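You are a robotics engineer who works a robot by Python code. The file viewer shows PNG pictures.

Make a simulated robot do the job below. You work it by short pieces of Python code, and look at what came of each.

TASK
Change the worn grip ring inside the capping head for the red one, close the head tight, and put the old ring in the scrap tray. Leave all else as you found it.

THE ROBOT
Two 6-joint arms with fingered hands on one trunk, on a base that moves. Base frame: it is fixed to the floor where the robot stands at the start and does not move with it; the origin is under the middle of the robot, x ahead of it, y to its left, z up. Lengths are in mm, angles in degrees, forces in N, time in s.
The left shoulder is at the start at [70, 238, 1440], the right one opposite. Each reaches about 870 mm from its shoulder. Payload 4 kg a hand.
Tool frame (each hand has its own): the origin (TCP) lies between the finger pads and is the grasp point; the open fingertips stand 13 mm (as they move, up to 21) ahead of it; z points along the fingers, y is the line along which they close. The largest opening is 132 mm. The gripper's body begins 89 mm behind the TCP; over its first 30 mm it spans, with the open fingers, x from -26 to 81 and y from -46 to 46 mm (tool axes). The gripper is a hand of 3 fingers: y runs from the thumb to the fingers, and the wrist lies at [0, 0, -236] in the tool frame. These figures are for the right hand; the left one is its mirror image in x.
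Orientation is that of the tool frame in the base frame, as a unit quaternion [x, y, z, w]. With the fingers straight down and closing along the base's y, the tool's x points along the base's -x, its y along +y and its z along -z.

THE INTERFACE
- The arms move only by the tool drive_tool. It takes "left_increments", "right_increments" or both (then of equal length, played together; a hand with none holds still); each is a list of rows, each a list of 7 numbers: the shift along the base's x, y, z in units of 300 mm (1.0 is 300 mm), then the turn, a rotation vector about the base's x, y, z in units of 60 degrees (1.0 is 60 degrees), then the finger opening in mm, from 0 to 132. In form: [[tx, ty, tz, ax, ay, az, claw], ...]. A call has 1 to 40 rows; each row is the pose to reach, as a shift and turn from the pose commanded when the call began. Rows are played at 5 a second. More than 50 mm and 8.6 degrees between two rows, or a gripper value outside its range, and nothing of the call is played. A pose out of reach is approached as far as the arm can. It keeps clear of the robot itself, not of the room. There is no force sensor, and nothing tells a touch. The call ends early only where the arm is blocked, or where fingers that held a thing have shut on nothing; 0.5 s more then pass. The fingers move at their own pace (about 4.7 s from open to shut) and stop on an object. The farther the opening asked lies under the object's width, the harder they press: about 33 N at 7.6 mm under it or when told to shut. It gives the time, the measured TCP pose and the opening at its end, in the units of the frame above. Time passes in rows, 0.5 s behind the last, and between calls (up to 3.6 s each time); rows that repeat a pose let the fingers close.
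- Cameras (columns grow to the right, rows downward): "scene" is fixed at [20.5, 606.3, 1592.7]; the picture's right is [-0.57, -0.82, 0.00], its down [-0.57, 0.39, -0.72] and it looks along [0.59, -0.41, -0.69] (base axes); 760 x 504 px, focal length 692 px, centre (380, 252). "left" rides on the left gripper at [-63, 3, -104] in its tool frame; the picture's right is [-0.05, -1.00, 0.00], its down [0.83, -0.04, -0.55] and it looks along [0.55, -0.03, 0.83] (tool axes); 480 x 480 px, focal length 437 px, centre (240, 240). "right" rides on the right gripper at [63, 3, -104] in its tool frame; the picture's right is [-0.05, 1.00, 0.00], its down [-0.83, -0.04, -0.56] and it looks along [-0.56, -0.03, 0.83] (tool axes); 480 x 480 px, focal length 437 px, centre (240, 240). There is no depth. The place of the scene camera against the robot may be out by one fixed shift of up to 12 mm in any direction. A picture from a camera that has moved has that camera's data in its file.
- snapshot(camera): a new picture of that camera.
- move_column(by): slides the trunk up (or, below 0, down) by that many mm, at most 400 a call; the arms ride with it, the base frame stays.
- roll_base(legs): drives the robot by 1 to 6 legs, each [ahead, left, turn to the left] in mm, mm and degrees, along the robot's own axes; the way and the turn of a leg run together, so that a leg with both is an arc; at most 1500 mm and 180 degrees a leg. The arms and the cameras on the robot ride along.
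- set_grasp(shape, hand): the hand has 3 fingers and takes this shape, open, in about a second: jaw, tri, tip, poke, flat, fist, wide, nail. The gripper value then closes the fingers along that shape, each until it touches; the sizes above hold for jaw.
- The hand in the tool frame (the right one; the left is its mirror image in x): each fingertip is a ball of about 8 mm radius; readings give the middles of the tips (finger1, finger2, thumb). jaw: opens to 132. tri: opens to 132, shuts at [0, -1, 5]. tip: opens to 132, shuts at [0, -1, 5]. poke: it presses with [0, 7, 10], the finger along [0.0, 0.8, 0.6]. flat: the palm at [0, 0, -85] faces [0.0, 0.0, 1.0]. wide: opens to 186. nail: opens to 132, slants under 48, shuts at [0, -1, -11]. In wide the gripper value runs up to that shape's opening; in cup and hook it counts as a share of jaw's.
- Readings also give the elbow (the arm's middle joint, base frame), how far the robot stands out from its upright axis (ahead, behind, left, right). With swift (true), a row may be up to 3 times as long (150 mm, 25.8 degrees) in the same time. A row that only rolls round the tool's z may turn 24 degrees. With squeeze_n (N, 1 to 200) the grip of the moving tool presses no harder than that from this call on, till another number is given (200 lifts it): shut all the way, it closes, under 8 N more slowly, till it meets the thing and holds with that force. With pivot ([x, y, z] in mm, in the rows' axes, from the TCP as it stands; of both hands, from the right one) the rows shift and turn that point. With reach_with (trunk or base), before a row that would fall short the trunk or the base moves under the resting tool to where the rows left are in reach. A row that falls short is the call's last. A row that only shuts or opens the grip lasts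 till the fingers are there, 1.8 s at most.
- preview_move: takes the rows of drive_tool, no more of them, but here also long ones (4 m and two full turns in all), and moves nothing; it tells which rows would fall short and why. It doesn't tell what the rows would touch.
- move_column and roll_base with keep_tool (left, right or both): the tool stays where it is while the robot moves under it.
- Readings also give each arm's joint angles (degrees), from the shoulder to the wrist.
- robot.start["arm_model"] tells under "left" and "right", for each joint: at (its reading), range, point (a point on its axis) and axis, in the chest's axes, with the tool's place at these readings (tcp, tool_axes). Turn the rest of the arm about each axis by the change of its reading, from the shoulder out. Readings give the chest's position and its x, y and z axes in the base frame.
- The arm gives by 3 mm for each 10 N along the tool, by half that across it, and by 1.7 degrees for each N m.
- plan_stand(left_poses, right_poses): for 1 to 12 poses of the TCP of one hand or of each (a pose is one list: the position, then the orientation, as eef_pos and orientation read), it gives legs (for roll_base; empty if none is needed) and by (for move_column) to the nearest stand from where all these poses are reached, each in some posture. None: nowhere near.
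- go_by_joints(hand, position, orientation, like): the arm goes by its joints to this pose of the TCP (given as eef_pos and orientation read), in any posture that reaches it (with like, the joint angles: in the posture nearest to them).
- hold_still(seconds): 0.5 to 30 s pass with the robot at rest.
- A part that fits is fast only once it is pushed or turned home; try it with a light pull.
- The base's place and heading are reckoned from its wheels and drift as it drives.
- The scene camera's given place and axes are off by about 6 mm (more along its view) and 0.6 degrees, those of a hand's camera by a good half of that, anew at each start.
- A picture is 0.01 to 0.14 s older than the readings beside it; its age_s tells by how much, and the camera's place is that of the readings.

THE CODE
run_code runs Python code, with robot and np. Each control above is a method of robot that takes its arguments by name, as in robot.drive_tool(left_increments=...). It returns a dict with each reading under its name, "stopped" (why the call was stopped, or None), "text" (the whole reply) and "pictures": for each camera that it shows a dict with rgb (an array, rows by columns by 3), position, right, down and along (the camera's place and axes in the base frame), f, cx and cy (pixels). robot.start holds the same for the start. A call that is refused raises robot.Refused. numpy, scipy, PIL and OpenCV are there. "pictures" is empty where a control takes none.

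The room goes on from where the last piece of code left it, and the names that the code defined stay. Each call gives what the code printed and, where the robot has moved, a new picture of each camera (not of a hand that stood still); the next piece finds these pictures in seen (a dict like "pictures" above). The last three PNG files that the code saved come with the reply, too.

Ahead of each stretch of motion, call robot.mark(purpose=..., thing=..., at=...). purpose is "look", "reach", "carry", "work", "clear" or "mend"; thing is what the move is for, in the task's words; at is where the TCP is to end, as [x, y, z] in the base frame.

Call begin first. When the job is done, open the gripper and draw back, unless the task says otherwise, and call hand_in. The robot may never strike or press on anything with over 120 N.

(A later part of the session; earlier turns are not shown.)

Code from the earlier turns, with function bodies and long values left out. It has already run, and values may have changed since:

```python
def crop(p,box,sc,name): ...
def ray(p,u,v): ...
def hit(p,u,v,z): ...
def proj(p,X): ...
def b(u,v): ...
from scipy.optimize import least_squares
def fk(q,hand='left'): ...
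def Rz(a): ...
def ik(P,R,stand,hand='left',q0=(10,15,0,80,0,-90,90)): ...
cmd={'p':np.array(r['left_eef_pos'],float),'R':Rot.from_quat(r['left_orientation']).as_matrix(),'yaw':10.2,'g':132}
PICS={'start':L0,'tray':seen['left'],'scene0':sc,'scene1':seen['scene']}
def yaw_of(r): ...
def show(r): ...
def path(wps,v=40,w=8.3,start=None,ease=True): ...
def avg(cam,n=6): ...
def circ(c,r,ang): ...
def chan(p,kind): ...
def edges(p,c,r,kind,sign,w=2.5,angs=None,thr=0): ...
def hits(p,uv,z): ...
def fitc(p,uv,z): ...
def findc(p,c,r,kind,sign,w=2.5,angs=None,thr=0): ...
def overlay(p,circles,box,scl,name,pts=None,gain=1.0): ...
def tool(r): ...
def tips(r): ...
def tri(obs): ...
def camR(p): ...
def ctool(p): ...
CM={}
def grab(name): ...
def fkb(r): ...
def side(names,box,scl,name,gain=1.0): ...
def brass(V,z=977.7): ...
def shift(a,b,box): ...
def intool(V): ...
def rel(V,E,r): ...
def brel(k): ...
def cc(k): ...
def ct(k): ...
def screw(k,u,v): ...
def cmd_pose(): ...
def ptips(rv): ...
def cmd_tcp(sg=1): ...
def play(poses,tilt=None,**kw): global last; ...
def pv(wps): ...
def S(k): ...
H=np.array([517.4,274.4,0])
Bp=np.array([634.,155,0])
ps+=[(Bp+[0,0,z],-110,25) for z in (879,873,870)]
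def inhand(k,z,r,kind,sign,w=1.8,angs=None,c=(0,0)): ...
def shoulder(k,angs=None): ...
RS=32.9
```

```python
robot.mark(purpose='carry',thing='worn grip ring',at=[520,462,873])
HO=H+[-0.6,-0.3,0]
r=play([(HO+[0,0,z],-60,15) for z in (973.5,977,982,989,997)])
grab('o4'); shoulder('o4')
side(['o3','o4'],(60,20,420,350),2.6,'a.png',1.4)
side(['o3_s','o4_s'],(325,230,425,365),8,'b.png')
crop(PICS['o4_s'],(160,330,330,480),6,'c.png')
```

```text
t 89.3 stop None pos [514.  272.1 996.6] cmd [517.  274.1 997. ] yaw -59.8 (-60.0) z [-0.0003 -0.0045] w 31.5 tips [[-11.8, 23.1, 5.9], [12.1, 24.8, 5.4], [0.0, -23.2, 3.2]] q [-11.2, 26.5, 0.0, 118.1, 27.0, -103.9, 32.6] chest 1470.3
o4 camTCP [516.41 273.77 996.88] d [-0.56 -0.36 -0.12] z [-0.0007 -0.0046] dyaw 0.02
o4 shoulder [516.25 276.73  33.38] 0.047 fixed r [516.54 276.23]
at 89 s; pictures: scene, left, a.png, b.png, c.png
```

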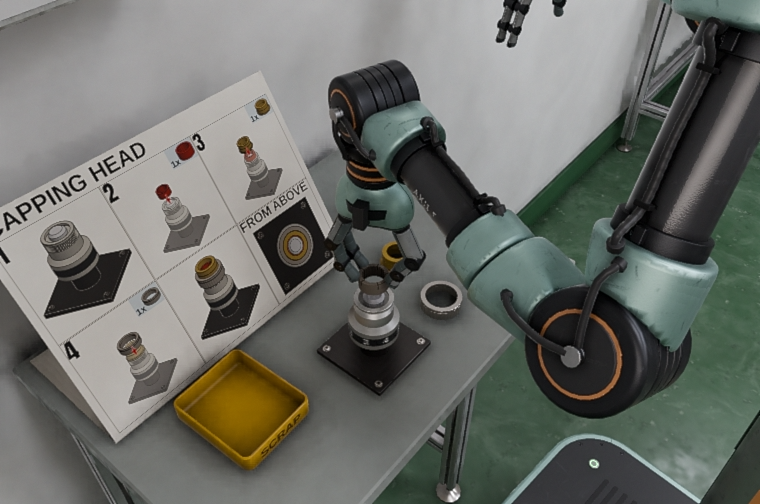

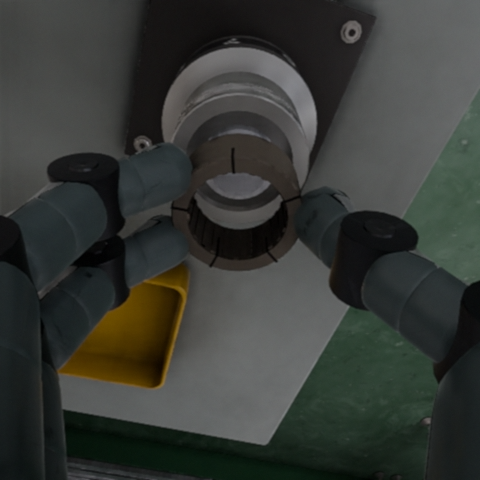

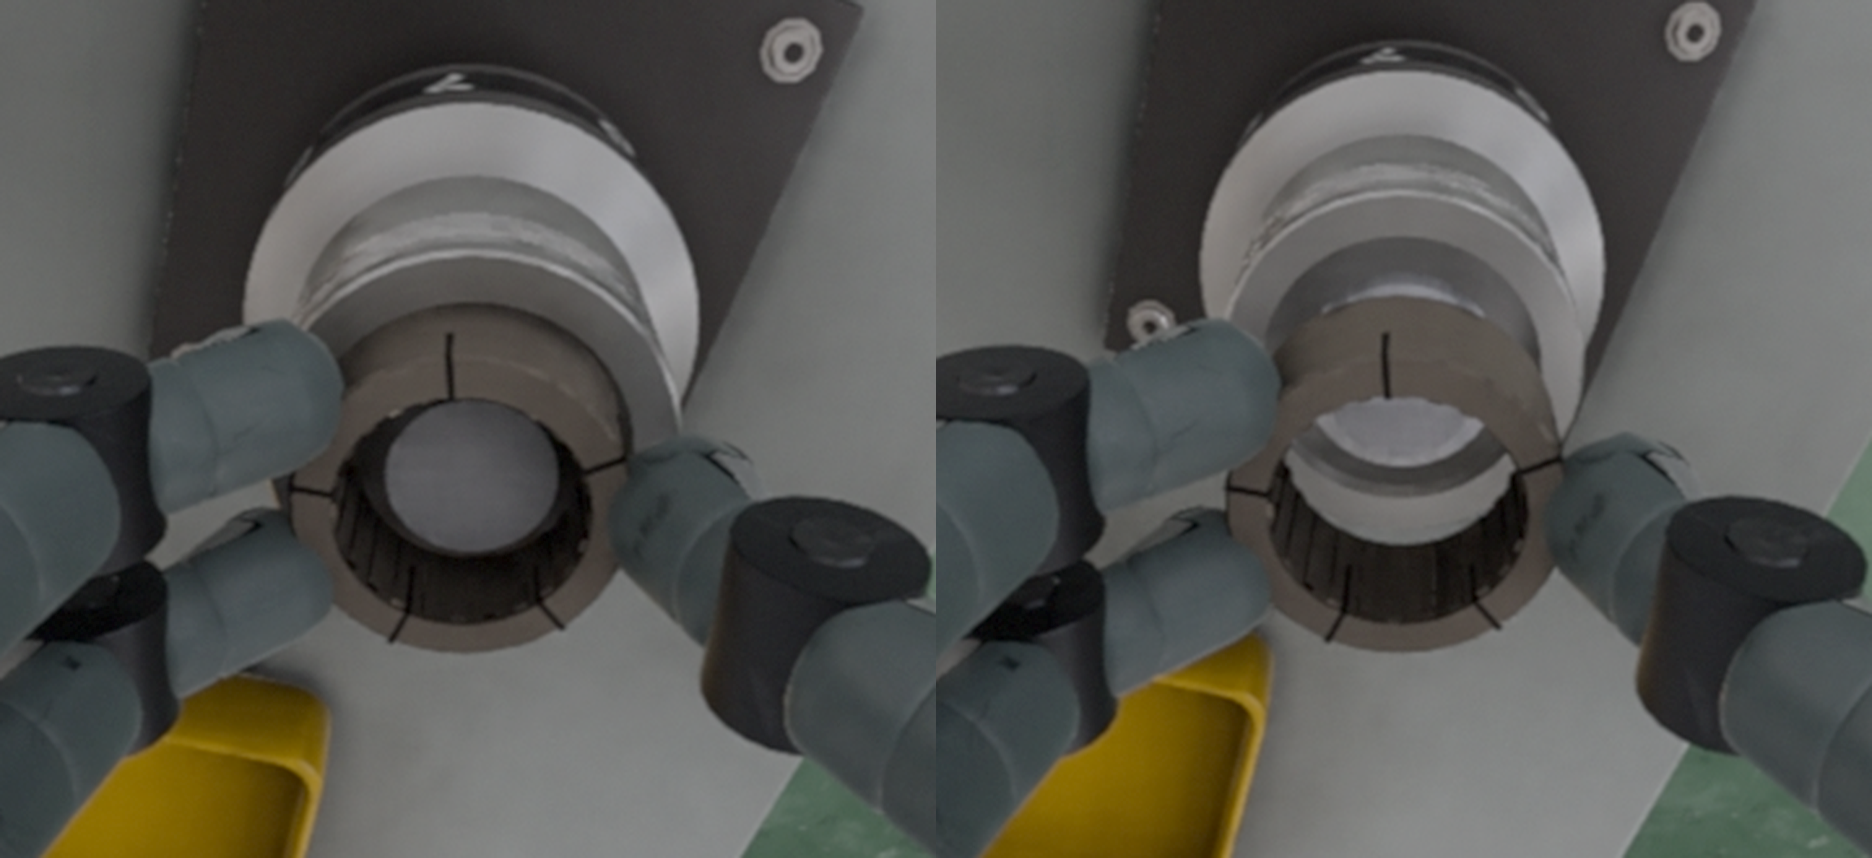

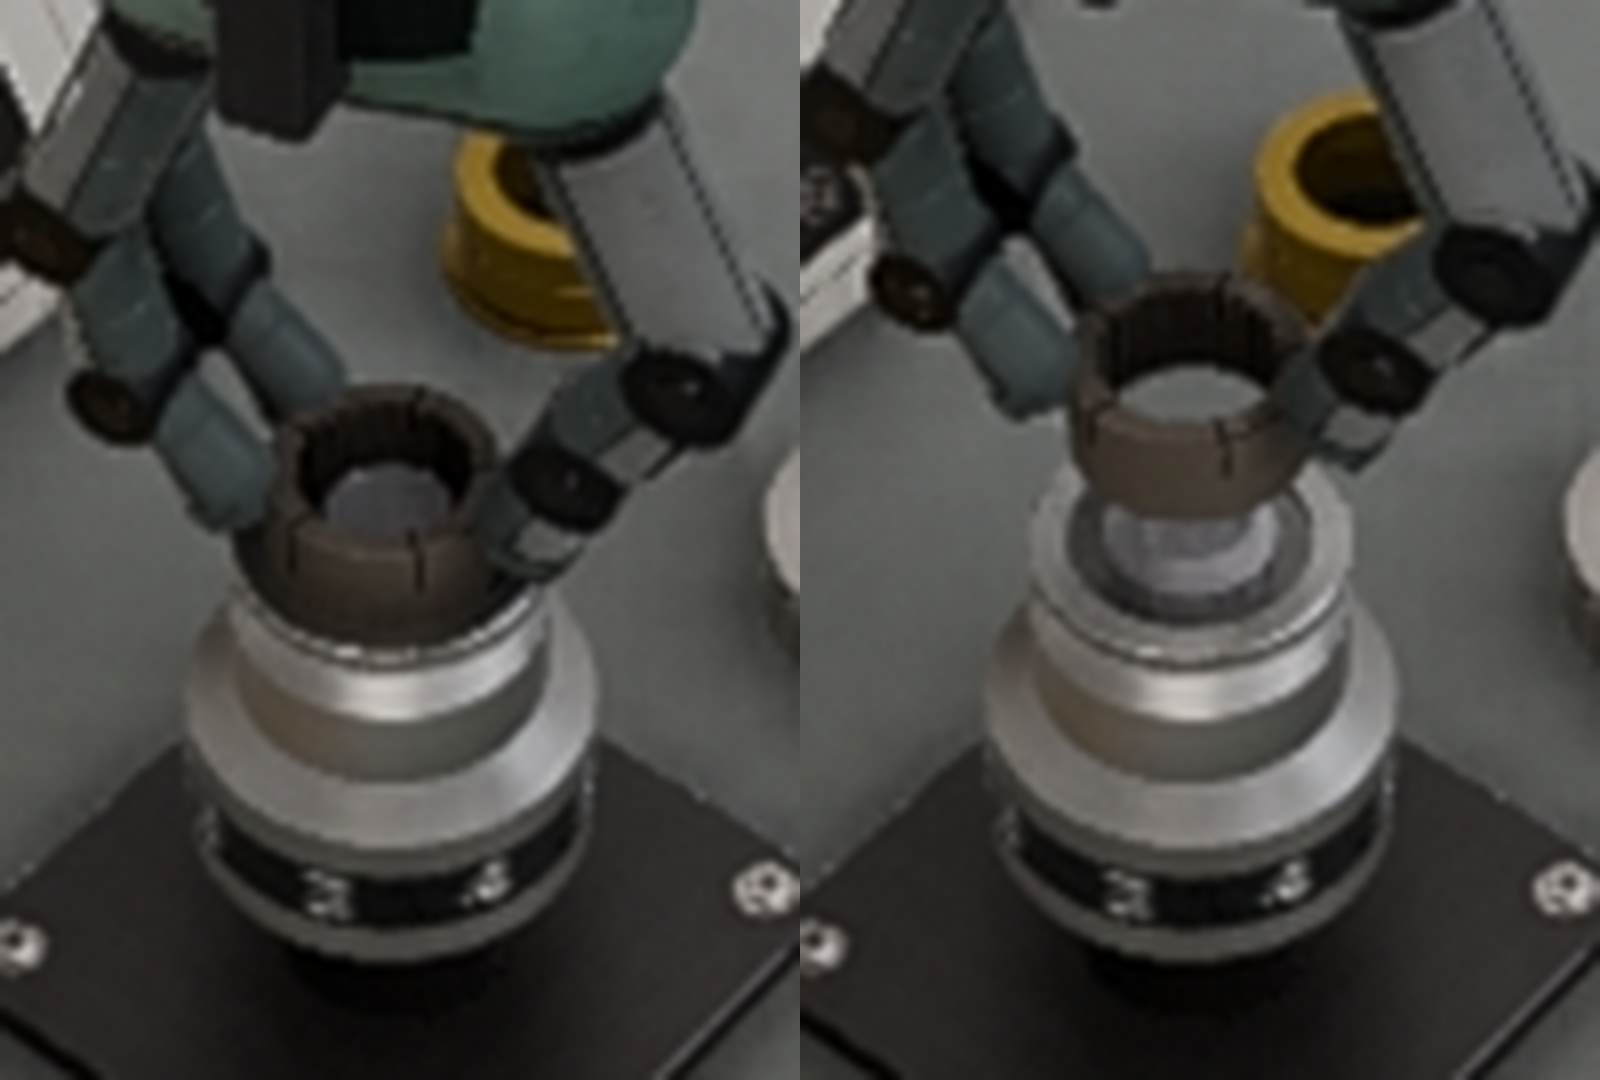

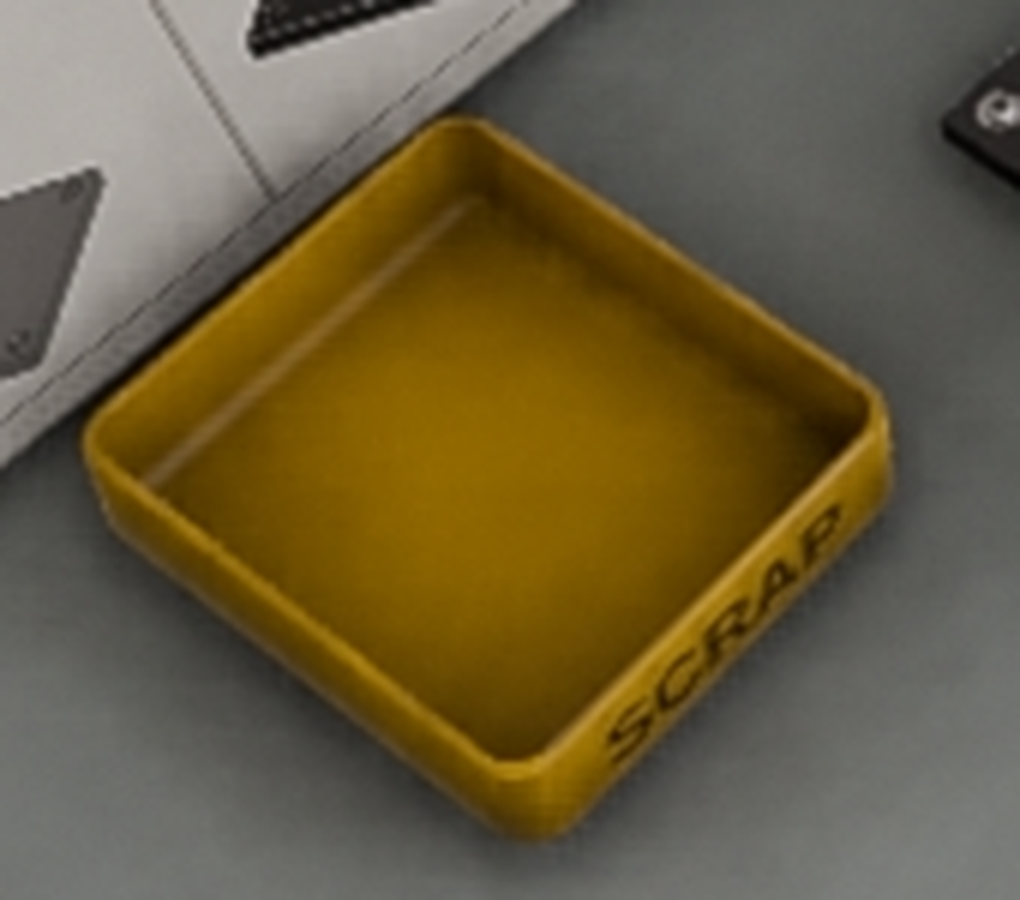

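```python
print([hit(cc('o4'),u,v,876)[:2].round() for u,v in [(163,389),(188,286)]],[hit(PICS['tray'],u,v,876)[:2].round() for u,v in [(157,148),(371,129)]])
print([hit(S('o4_s'),160+u/6,330+v/6,876)[:2].round() for u,v in [(455,100),(905,405),(520,795),(68,442)]])
TR=np.array([524.,462,0])
ps=path([((517,345,992),-66,15),(TR+[-2,-18,945],-73,15),(TR+[0,0,890],-74,15)],v=36)
ps+=[(TR+[0,0,z],-74,15) for z in (880,875,872.5)]
r=play(ps)
grab('o5')
side(['o4','o5'],(60,20,420,350),2.6,'a.png',1.4)
crop(PICS['o5_s'],(150,250,430,480),4,'b.png')
```

```text
[array([443., 502.]), array([479., 398.])] [array([444., 496.]), array([478., 393.])]
[array([606., 434.]), array([482., 393.]), array([448., 498.]), array([571., 538.])]
t 91.9 stop None pos [521.3 460.  874.6] cmd [524.  462.  872.5] yaw -73.8 (-74.0) z [0.0068 0.0024] w 31.5 tips [[-11.8, 23.1, 5.9], [12.1, 23.6, 5.1], [0.0, -23.2, 3.2]] q [0.5, 37.0, 0.0, 70.7, 38.5, -74.9, -5.8] chest 1470.9
o5 camTCP [524.22 463.35 875.98] d [0.22 1.35 3.48] z [0.0027 0.0025] dyaw 0.1
at 92 s; pictures: scene, left, a.png, b.png
```

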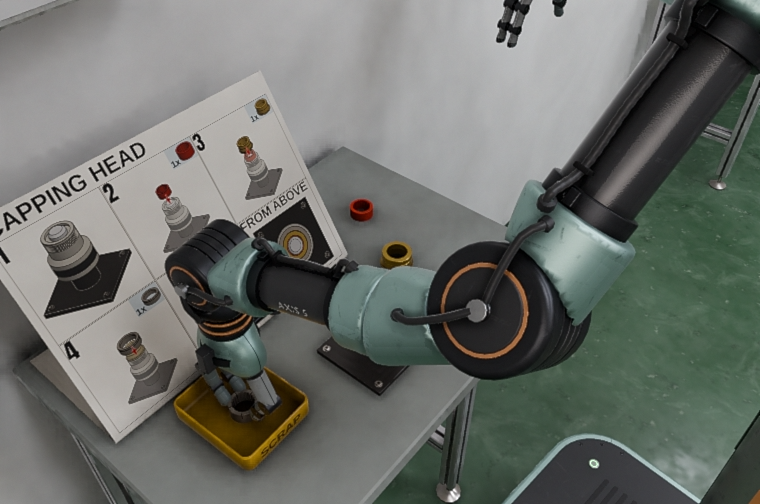

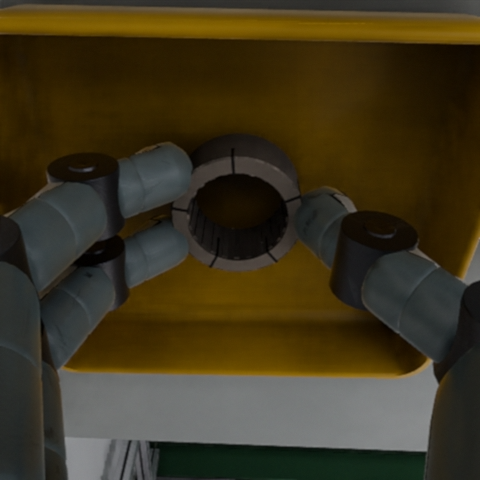

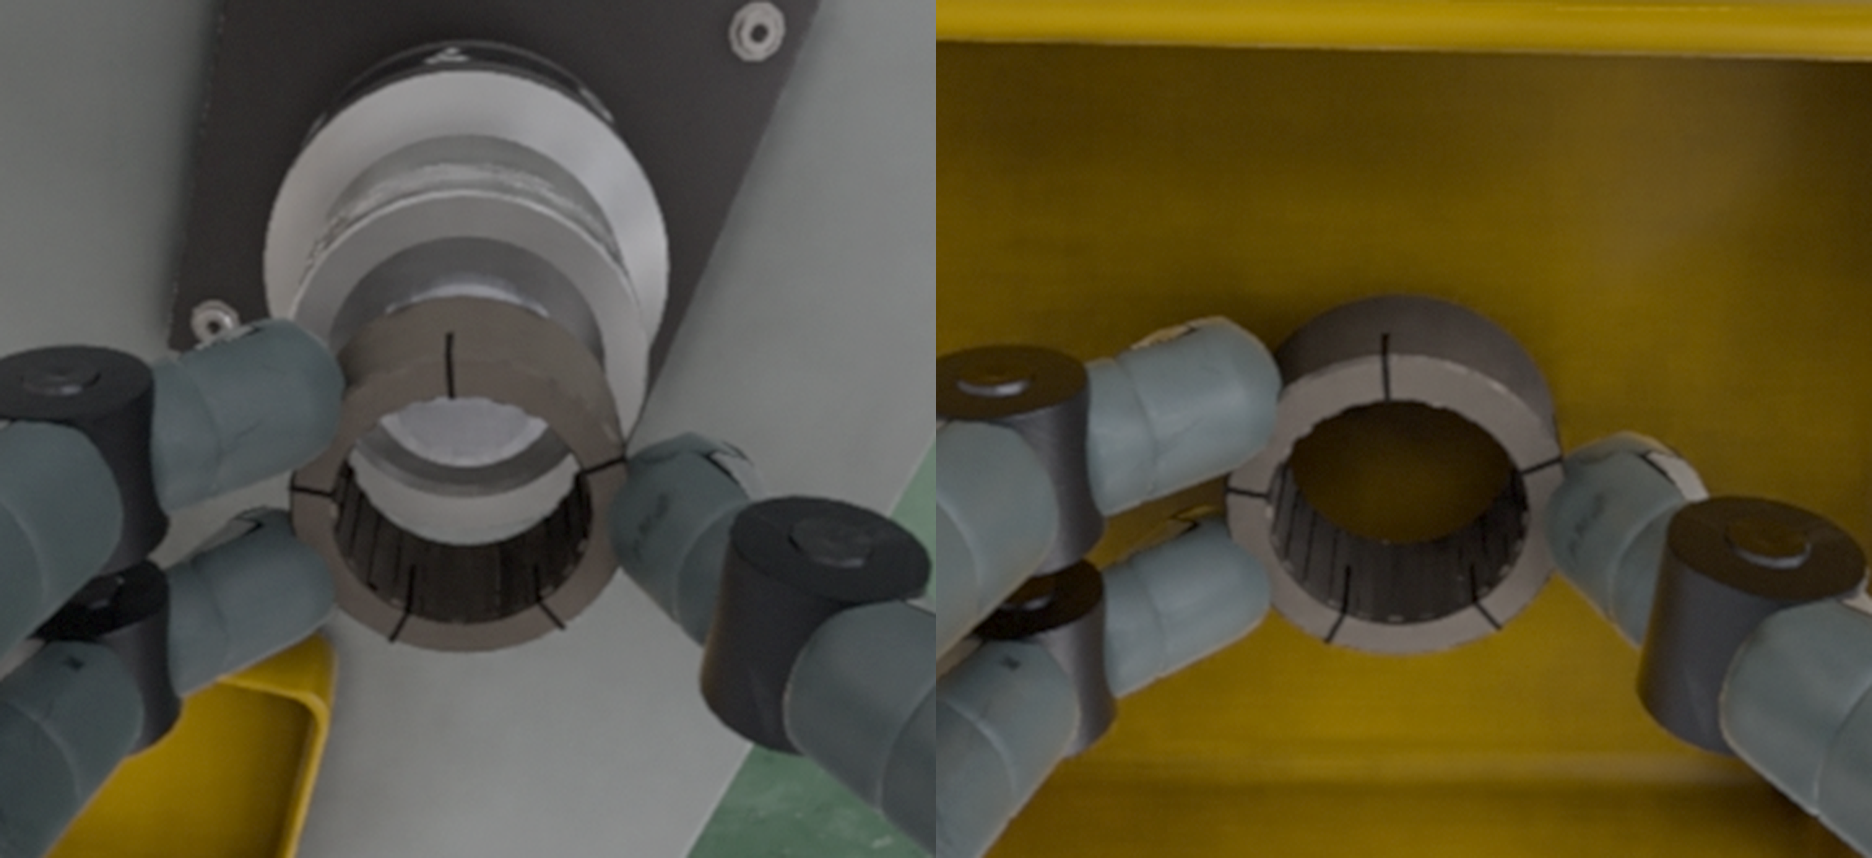

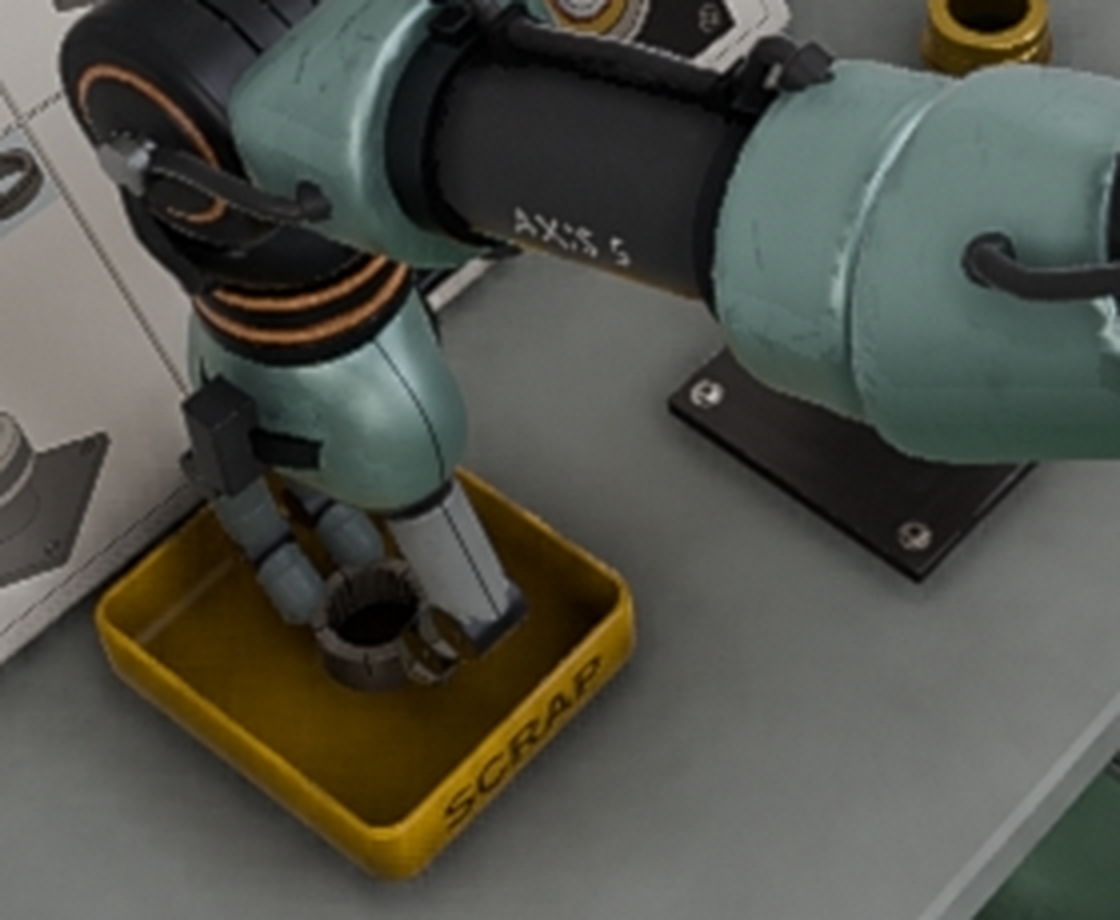

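```python
robot.mark(purpose='clear',thing='worn grip ring',at=[524,462,915])
r=play([(TR+[0,0,874],-74,15),(TR+[0,0,874],-74,50)])
robot.mark(purpose='reach',thing='red grip ring',at=[755,138,868])
r=play(path([(TR+[0,0,915],-74,50),((521,390,985),-68,54),((522,280,995),-62,58)],v=40))
grab('e1'); shoulder('e1')
side(['e1'],(120,20,380,280),4,'a.png',1.3)
side(['e1_s'],(335,255,415,345),12,'b.png')
```

```text
t 93.1 stop None pos [522.8 461.6 873.2] cmd [524. 462. 874.] yaw -73.7 (-74.0) z [0.0012 0.0016] w 49.4 tips [[-12.2, 31.8, 5.3], [12.4, 31.7, 5.4], [-0.3, -32.6, 3.8]] q [0.6, 37.0, 0.0, 70.8, 38.4, -75.2, -5.7] chest 1469.6
t 95.3 stop None pos [518.7 277.4 995.4] cmd [522. 280. 995.] yaw -61.8 (-62.0) z [0.0003 0.0045] w 57.0 tips [[-12.2, 36.1, 5.4], [12.0, 36.8, 4.7], [-0.2, -36.8, 3.6]] q [-10.4, 26.7, 0.0, 117.1, 26.8, -103.8, 30.2] chest 1469.6
e1 camTCP [519.73 278.5  995.45] d [-2.27 -1.5   0.45] z [0.0006 0.0052] dyaw 0.11
e1 shoulder [516.99 275.65  33.17] 0.031 fixed r [517.14 275.36]
at 95 s; pictures: scene, left, a.png, b.png
```

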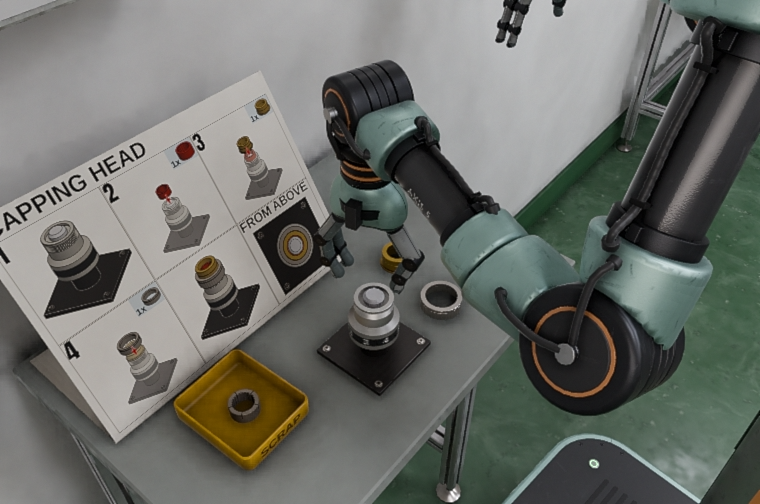

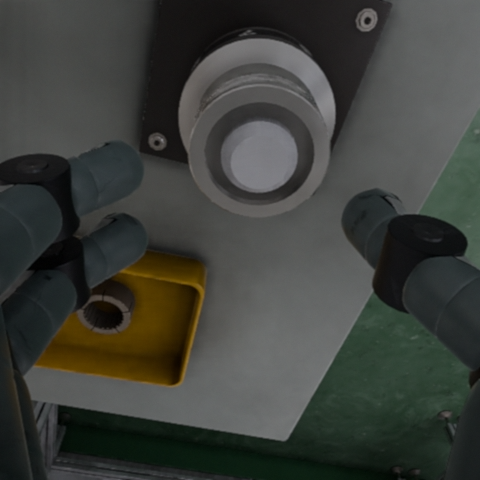

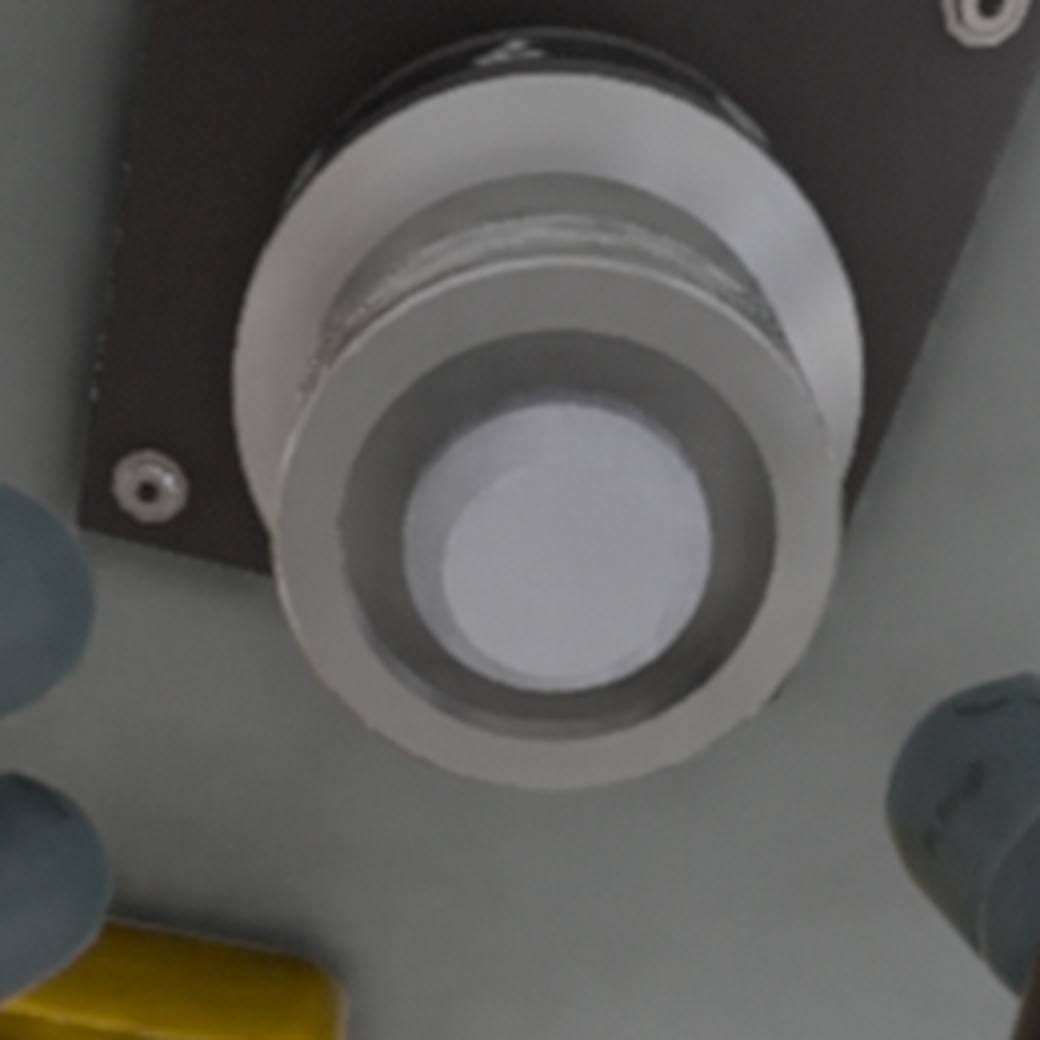

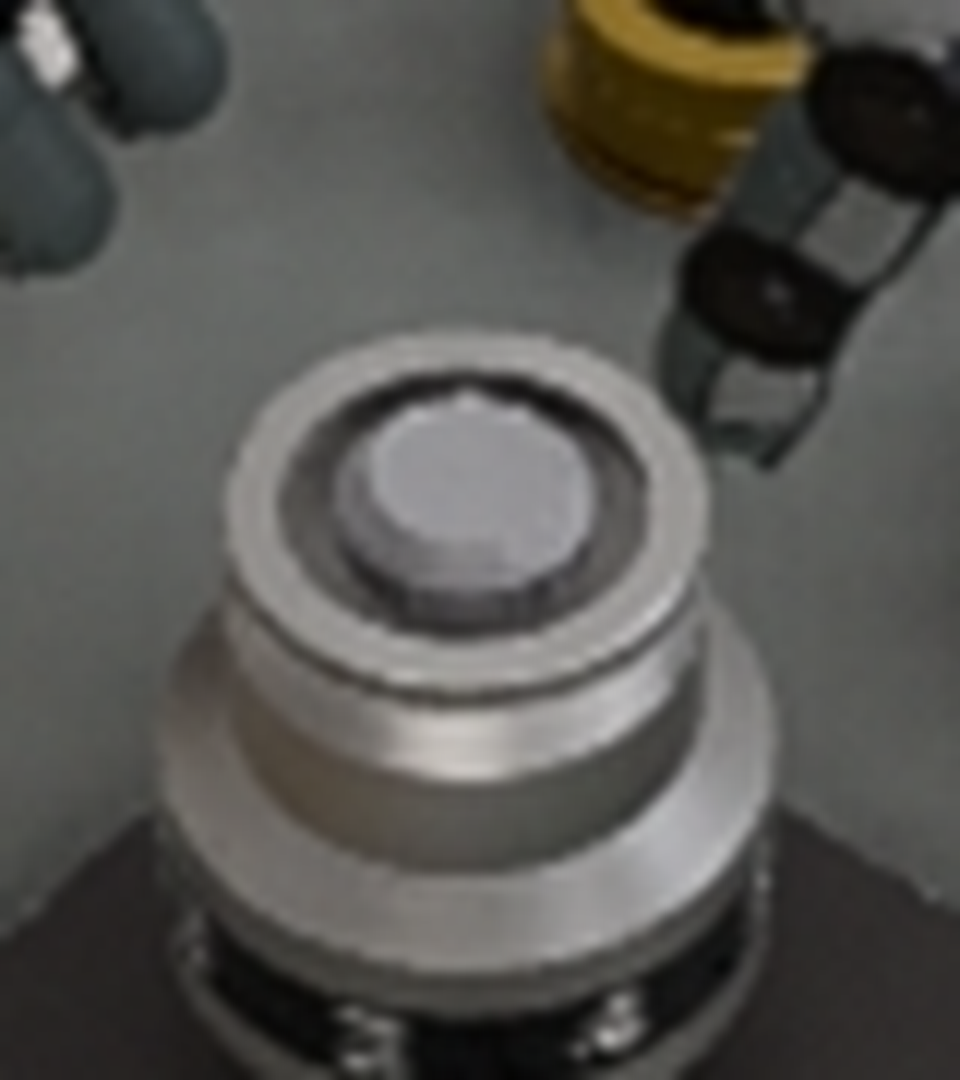

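```python
q=cc('e1')
v,e,Ee=findc(q,[517.3,275,955.8],19.3,'g',1,w=2); print('recess',v,e)
v,e,E=findc(S('e1_s'),[517.3,275.2,955],19.3,'g',1,w=2.5); print('recess scene',v,e)
v,e,E=findc(S('e1_s'),[756,137,867],14.5,'R',1,w=4); print('red scene',v,e)
RP=np.array([756.,137,0])
r=play(path([((570,215,990),-68,58),((660,155,955),-76,60),((735,139,915),-80,62),(RP+[0,0,896],-80,62)],v=40))
grab('r1')
side(['r1'],(120,20,380,280),4,'a.png',1.3)
```

```text
recess [517.69012873 275.05705172  19.13631199] 0.03526732679062938
recess scene [516.09181879 276.05810219  19.18762815] 0.10218741587340041
red scene [758.09052976 135.65885293  14.89704752] 0.7011643650390358
left hand would fall short: row 7 (row 7: the arm would meet the robot's body; short by 21.0 mm and 1.0 degrees; another posture of the arm reaches the last pose; with reach_with the robot looks for a place from which the rows are in reach)
left fingertips at the last pose, as now bent (base frame): [[792.0, 130.0, 891.0], [788.0, 154.0, 891.0], [718.0, 129.0, 892.0]]
Traceback (most recent call last):
  File "code42", line 6, in <module>
    r=play(path([((570,215,990),-68,58),((660,155,955),-76,60),((735,139,915),-80,62),(RP+[0,0,896],-80,62)],v=40))
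  File "code29", line 24, in play
    if 'every row is in reach' not in pv['text']: print(pv['text']); raise RuntimeError('preview')
                                                                     ^^^^^^^^^^^^^^^^^^^^^^^^^^^^^
RuntimeError: preview
at 95 s; pictures: scene
```

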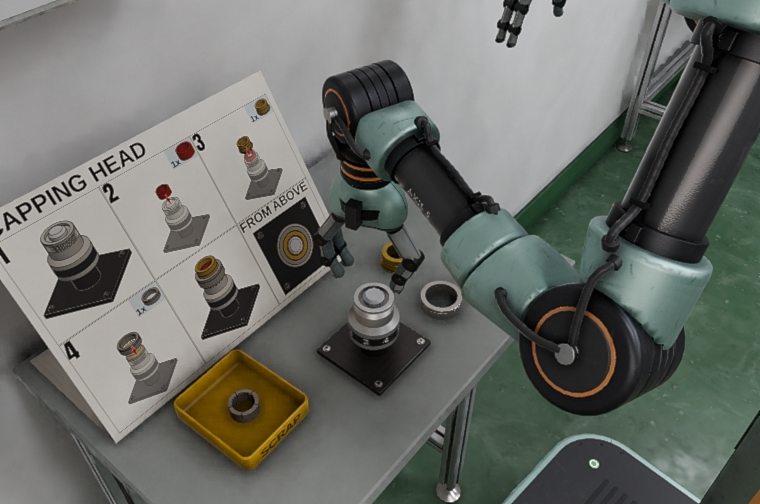

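```python
for z in (868,896,920,950):
    row=[]
    for x in (630,670,700,720,740,756):
        ok=[y for y in (165,158,152,146,140,134,128,122) if 'every row' in pv([((x,y+30,z+5),-80),((x,y,z),-80)])]
        row.append((x,min(ok) if ok else None))
    print(z,row)
# board's side edge
for uv in [(150,343),(100,422),(66,476),(60,382)]: print([hit(cc('b5'),*uv,z)[:2].round() for z in (852,880,900)])
tv=np.array([-0.276,0.961,0]); nv=np.array([0.961,0.276,0])
c0=hit(cc('b5'),150,343,853); print('corner',c0,c0@nv,c0@tv)
o,d=ray(S('e1_s'),260,71); X=o+d*((c0-o)@tv)/(d@tv); print('top corner',X,X@nv)
```

```text
868 [(630, 134), (670, 134), (700, 128), (720, 122), (740, 122), (756, 122)]
896 [(630, 140), (670, 140), (700, 134), (720, 128), (740, 122), (756, 122)]
920 [(630, 146), (670, 146), (700, 140), (720, 134), (740, 122), (756, 122)]
950 [(630, 146), (670, 146), (700, 146), (720, 140), (740, 128), (756, 122)]
[array([689., 209.]), array([672., 183.]), array([660., 164.])]
[array([732., 251.]), array([705., 215.]), array([686., 190.])]
[array([771., 289.]), array([735., 244.]), array([710., 212.])]
[array([735., 220.]), array([708., 191.]), array([688., 171.])]
corner [688.05349075 208.41798197 853.        ] 718.7427676358102 10.386917229636015
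top corner [ 830.87537934  249.43654727 1114.44674662] 867.3157265873955
at 95 s; pictures: scene
```

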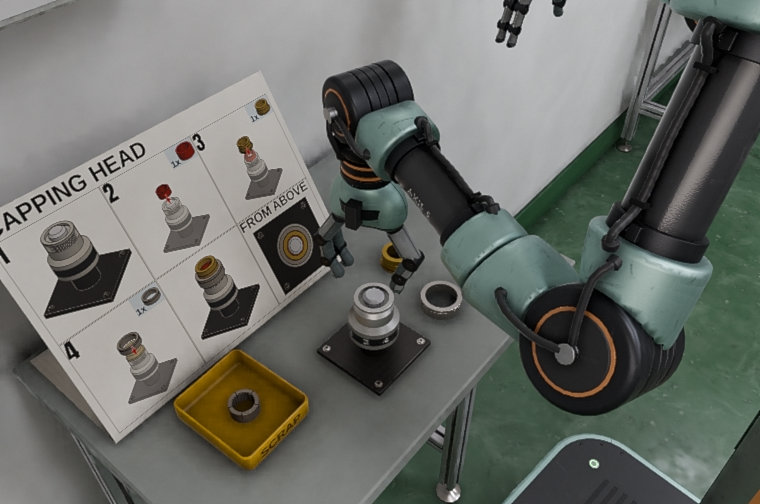

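```python
r=play(path([((570,220,990),-68,58),((660,166,955),-75,60),((715,152,922),-78,62),(RP+[0,0,896],-78,62)],v=40))
grab('r1')
side(['r1'],(120,20,380,280),4,'a.png',1.3)
```

```text
t 98.3 stop None pos [754.6 135.6 893.9] cmd [756. 137. 896.] yaw -78.0 (-78.0) z [-0.001  -0.0044] w 61.3 tips [[-12.0, 37.2, 5.0], [12.0, 39.6, 5.1], [0.1, -39.7, 4.7]] q [31.1, -9.1, 0.0, 48.9, -7.6, -80.2, 8.0] chest 1469.7
r1 camTCP [755.1  136.41 893.46] d [-0.9  -0.59 -2.54] z [-0.0014 -0.0075] dyaw 0.02
at 98 s; pictures: scene, left, a.png
```

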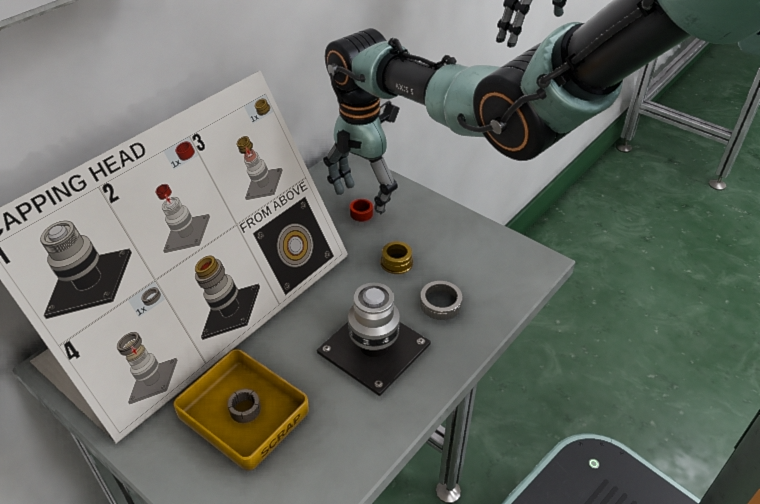

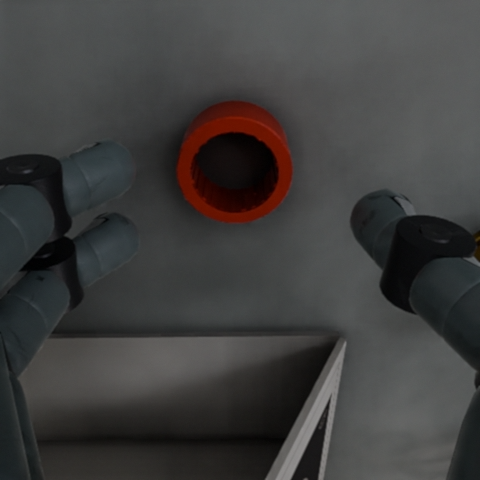

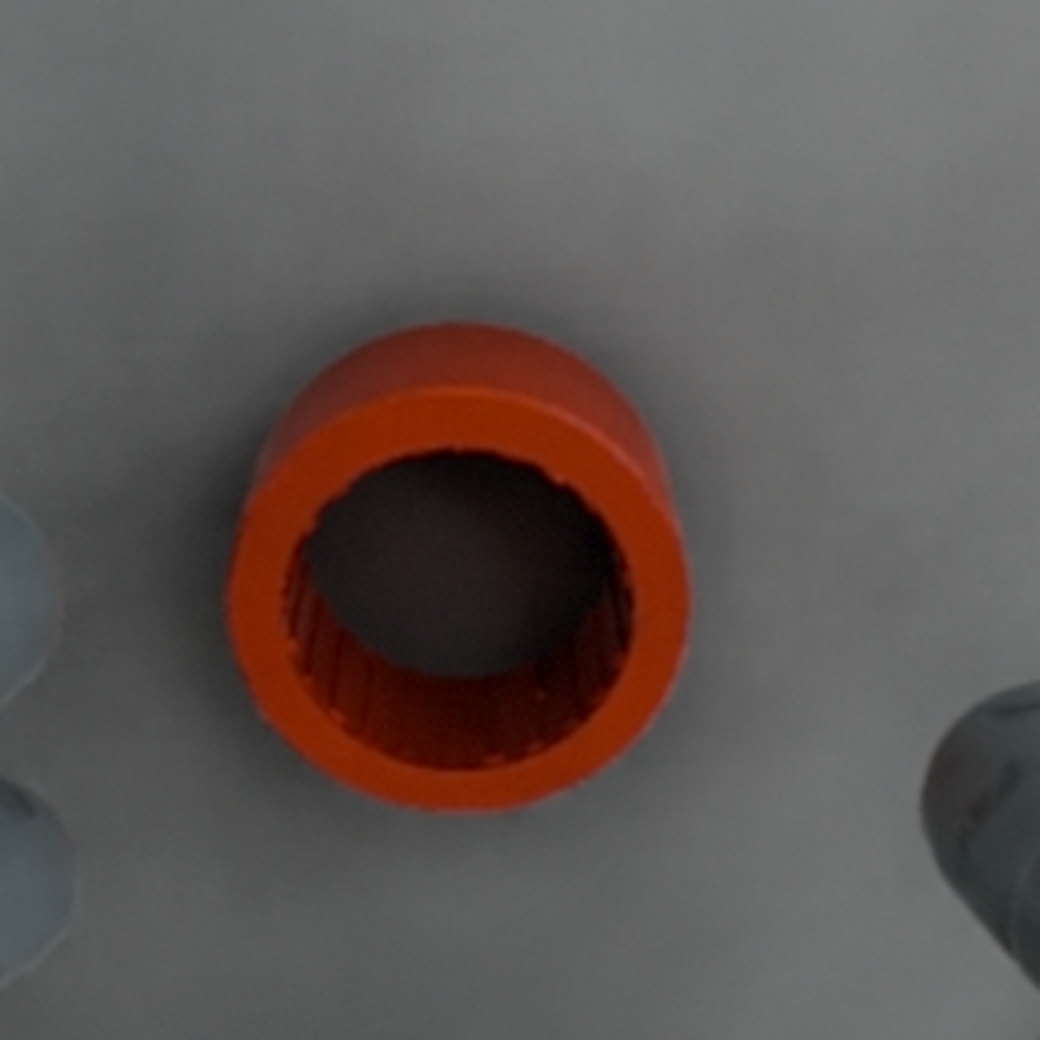

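```python
def chan(p,kind):
    I=p['rgb'].astype(float)
    return {'y':(I[...,0]+I[...,1])/2-I[...,2],'r':I[...,0]-(I[...,1]+I[...,2])/2,'g':I.mean(2),'R':I[...,0],'G':I[...,1]}[kind]
far=np.arange(85,276,4)
for k in ('o1','o2'): inhand(k,970.3-CM[k]['p'][2],18.7,'r',-1,w=2.5,angs=far,c=(-0.5,-1))
X,W,E=inhand('r1',-25,18.7,'r',-1,w=3.5,angs=far,c=(2,2))
q=ct('r1')
for h in (15,17,19): print(h,findc(q,[X[0],X[1],X[2]-h],18.7,'r',-1,w=2,angs=np.arange(-65,66,4))[0].round(2))
overlay(q,[(X,18.7),(X-[0,0,17],18.7),(X,14.4)],(150,80,320,240),6,'a.png')
```

```text
o1 fit [ 0.44  0.29 18.46] 0.112 rel [ -0.38   0.24 -23.35] cmd frame [517.59 274.88 968.65]
o2 fit [ 0.14 -1.24 18.2 ] 0.049 rel [-1.59 -1.38 -3.89] cmd frame [515.58 275.11 967.41]
r1 fit [ 2.25  2.29 18.63] 0.015 rel [  2.02   2.29 -25.49] cmd frame [758.66 135.5  870.51]
15 [ 2.62  2.28 18.56]
17 [ 1.79  2.25 18.81]
19 [ 0.97  2.24 19.05]
at 98 s; pictures: a.png
```

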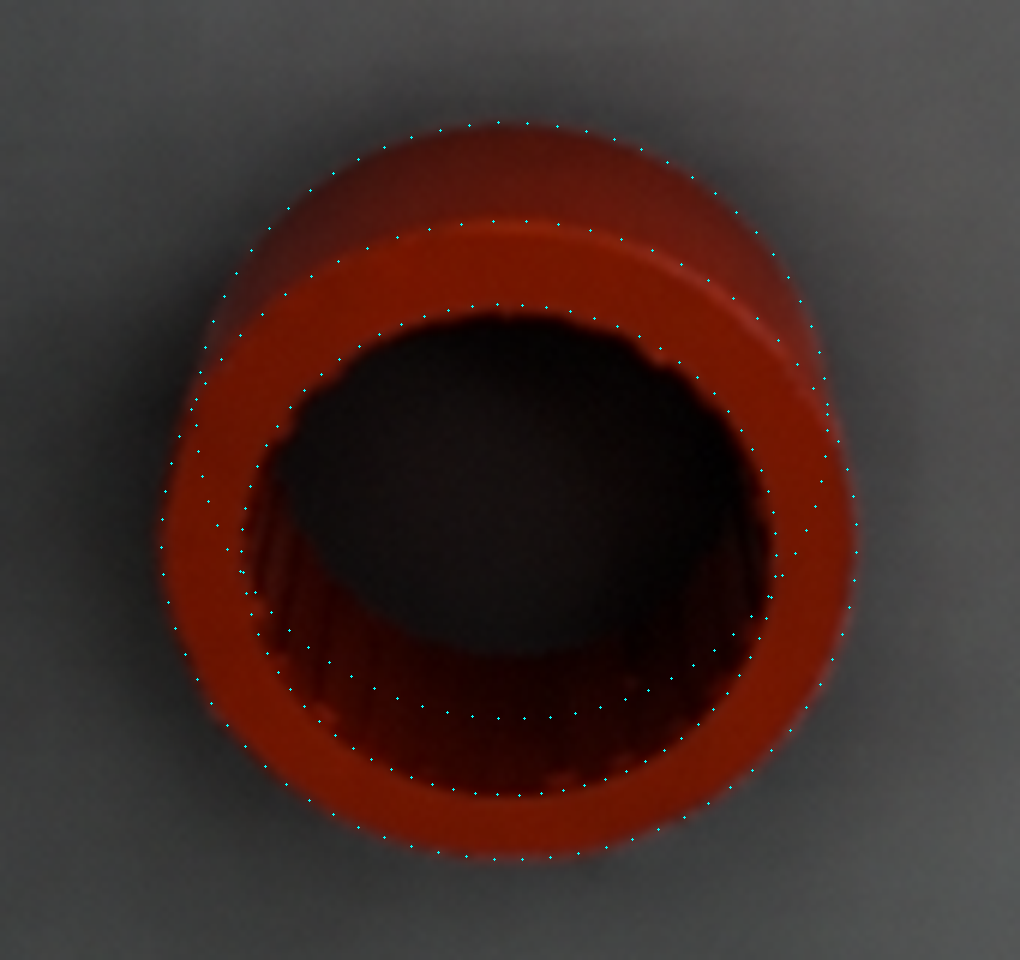

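```python
RP=np.array([757.0,135.2,0])
r=play(path([(RP+[0,0,871.2],-78,54)],v=12))
grab('r2'); X,W,E=inhand('r2',-1,18.7,'r',-1,w=3,angs=far,c=(0,1.7))
if abs(X[2]+0.7)<2.5 and np.linalg.norm(X[:2]-[0,1.7])<3:
    pg=cmd['p']+Rz(-78)@(X-[0,1.7,-0.7]); print(pg)
    r=play([(pg,-78,48),(pg,-78,15)],squeeze_n=20)
    grab('r3'); X,W,E=inhand('r3',-1,18.7,'r',-1,w=2,angs=np.arange(140,230,3),c=(0,1.7))
    side(['r2','r3'],(60,20,420,350),2.6,'a.png',1.4)
```

```text
t 99.6 stop None pos [755.1 133.3 870.5] cmd [757.  135.2 871.2] yaw -78.0 (-78.0) z [-0.001  -0.0044] w 54.3 tips [[-11.6, 35.1, 5.0], [12.3, 34.7, 5.4], [-0.9, -35.7, 3.4]] q [33.7, -8.8, 0.0, 40.0, -7.3, -74.0, 8.8] chest 1469.7
r2 camTCP [756.67 135.18 870.16] d [-0.33 -0.02 -1.04] z [-0.0005 -0.0056] dyaw 0.13
r2 fit [ 1.32  2.06 18.54] 0.03 rel [ 0.78  2.05 -1.92] cmd frame [759.17 134.86 869.28]
[757.50369284 134.51035349 869.98138679]
t 101.0 stop None pos [755.  132.  869.4] cmd [757.5 134.5 870. ] yaw -78.0 (-78.0) z [-0.001  -0.0044] w 31.1 tips [[-11.8, 22.7, 4.8], [12.5, 23.2, 3.9], [0.2, -23.9, 2.6]] q [33.9, -8.8, 0.0, 39.4, -7.3, -73.6, 8.9] chest 1469.6
r3 camTCP [755.79 134.73 868.51] d [-1.71  0.22 -1.48] z [ 0.0003 -0.0062] dyaw 0.1
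r3 fit [-0.62  0.67 18.92] 0.01 rel [0.11 0.71 0.2 ] cmd frame [758.22 134.55 870.18]
at 101 s; pictures: scene, left, a.png
```

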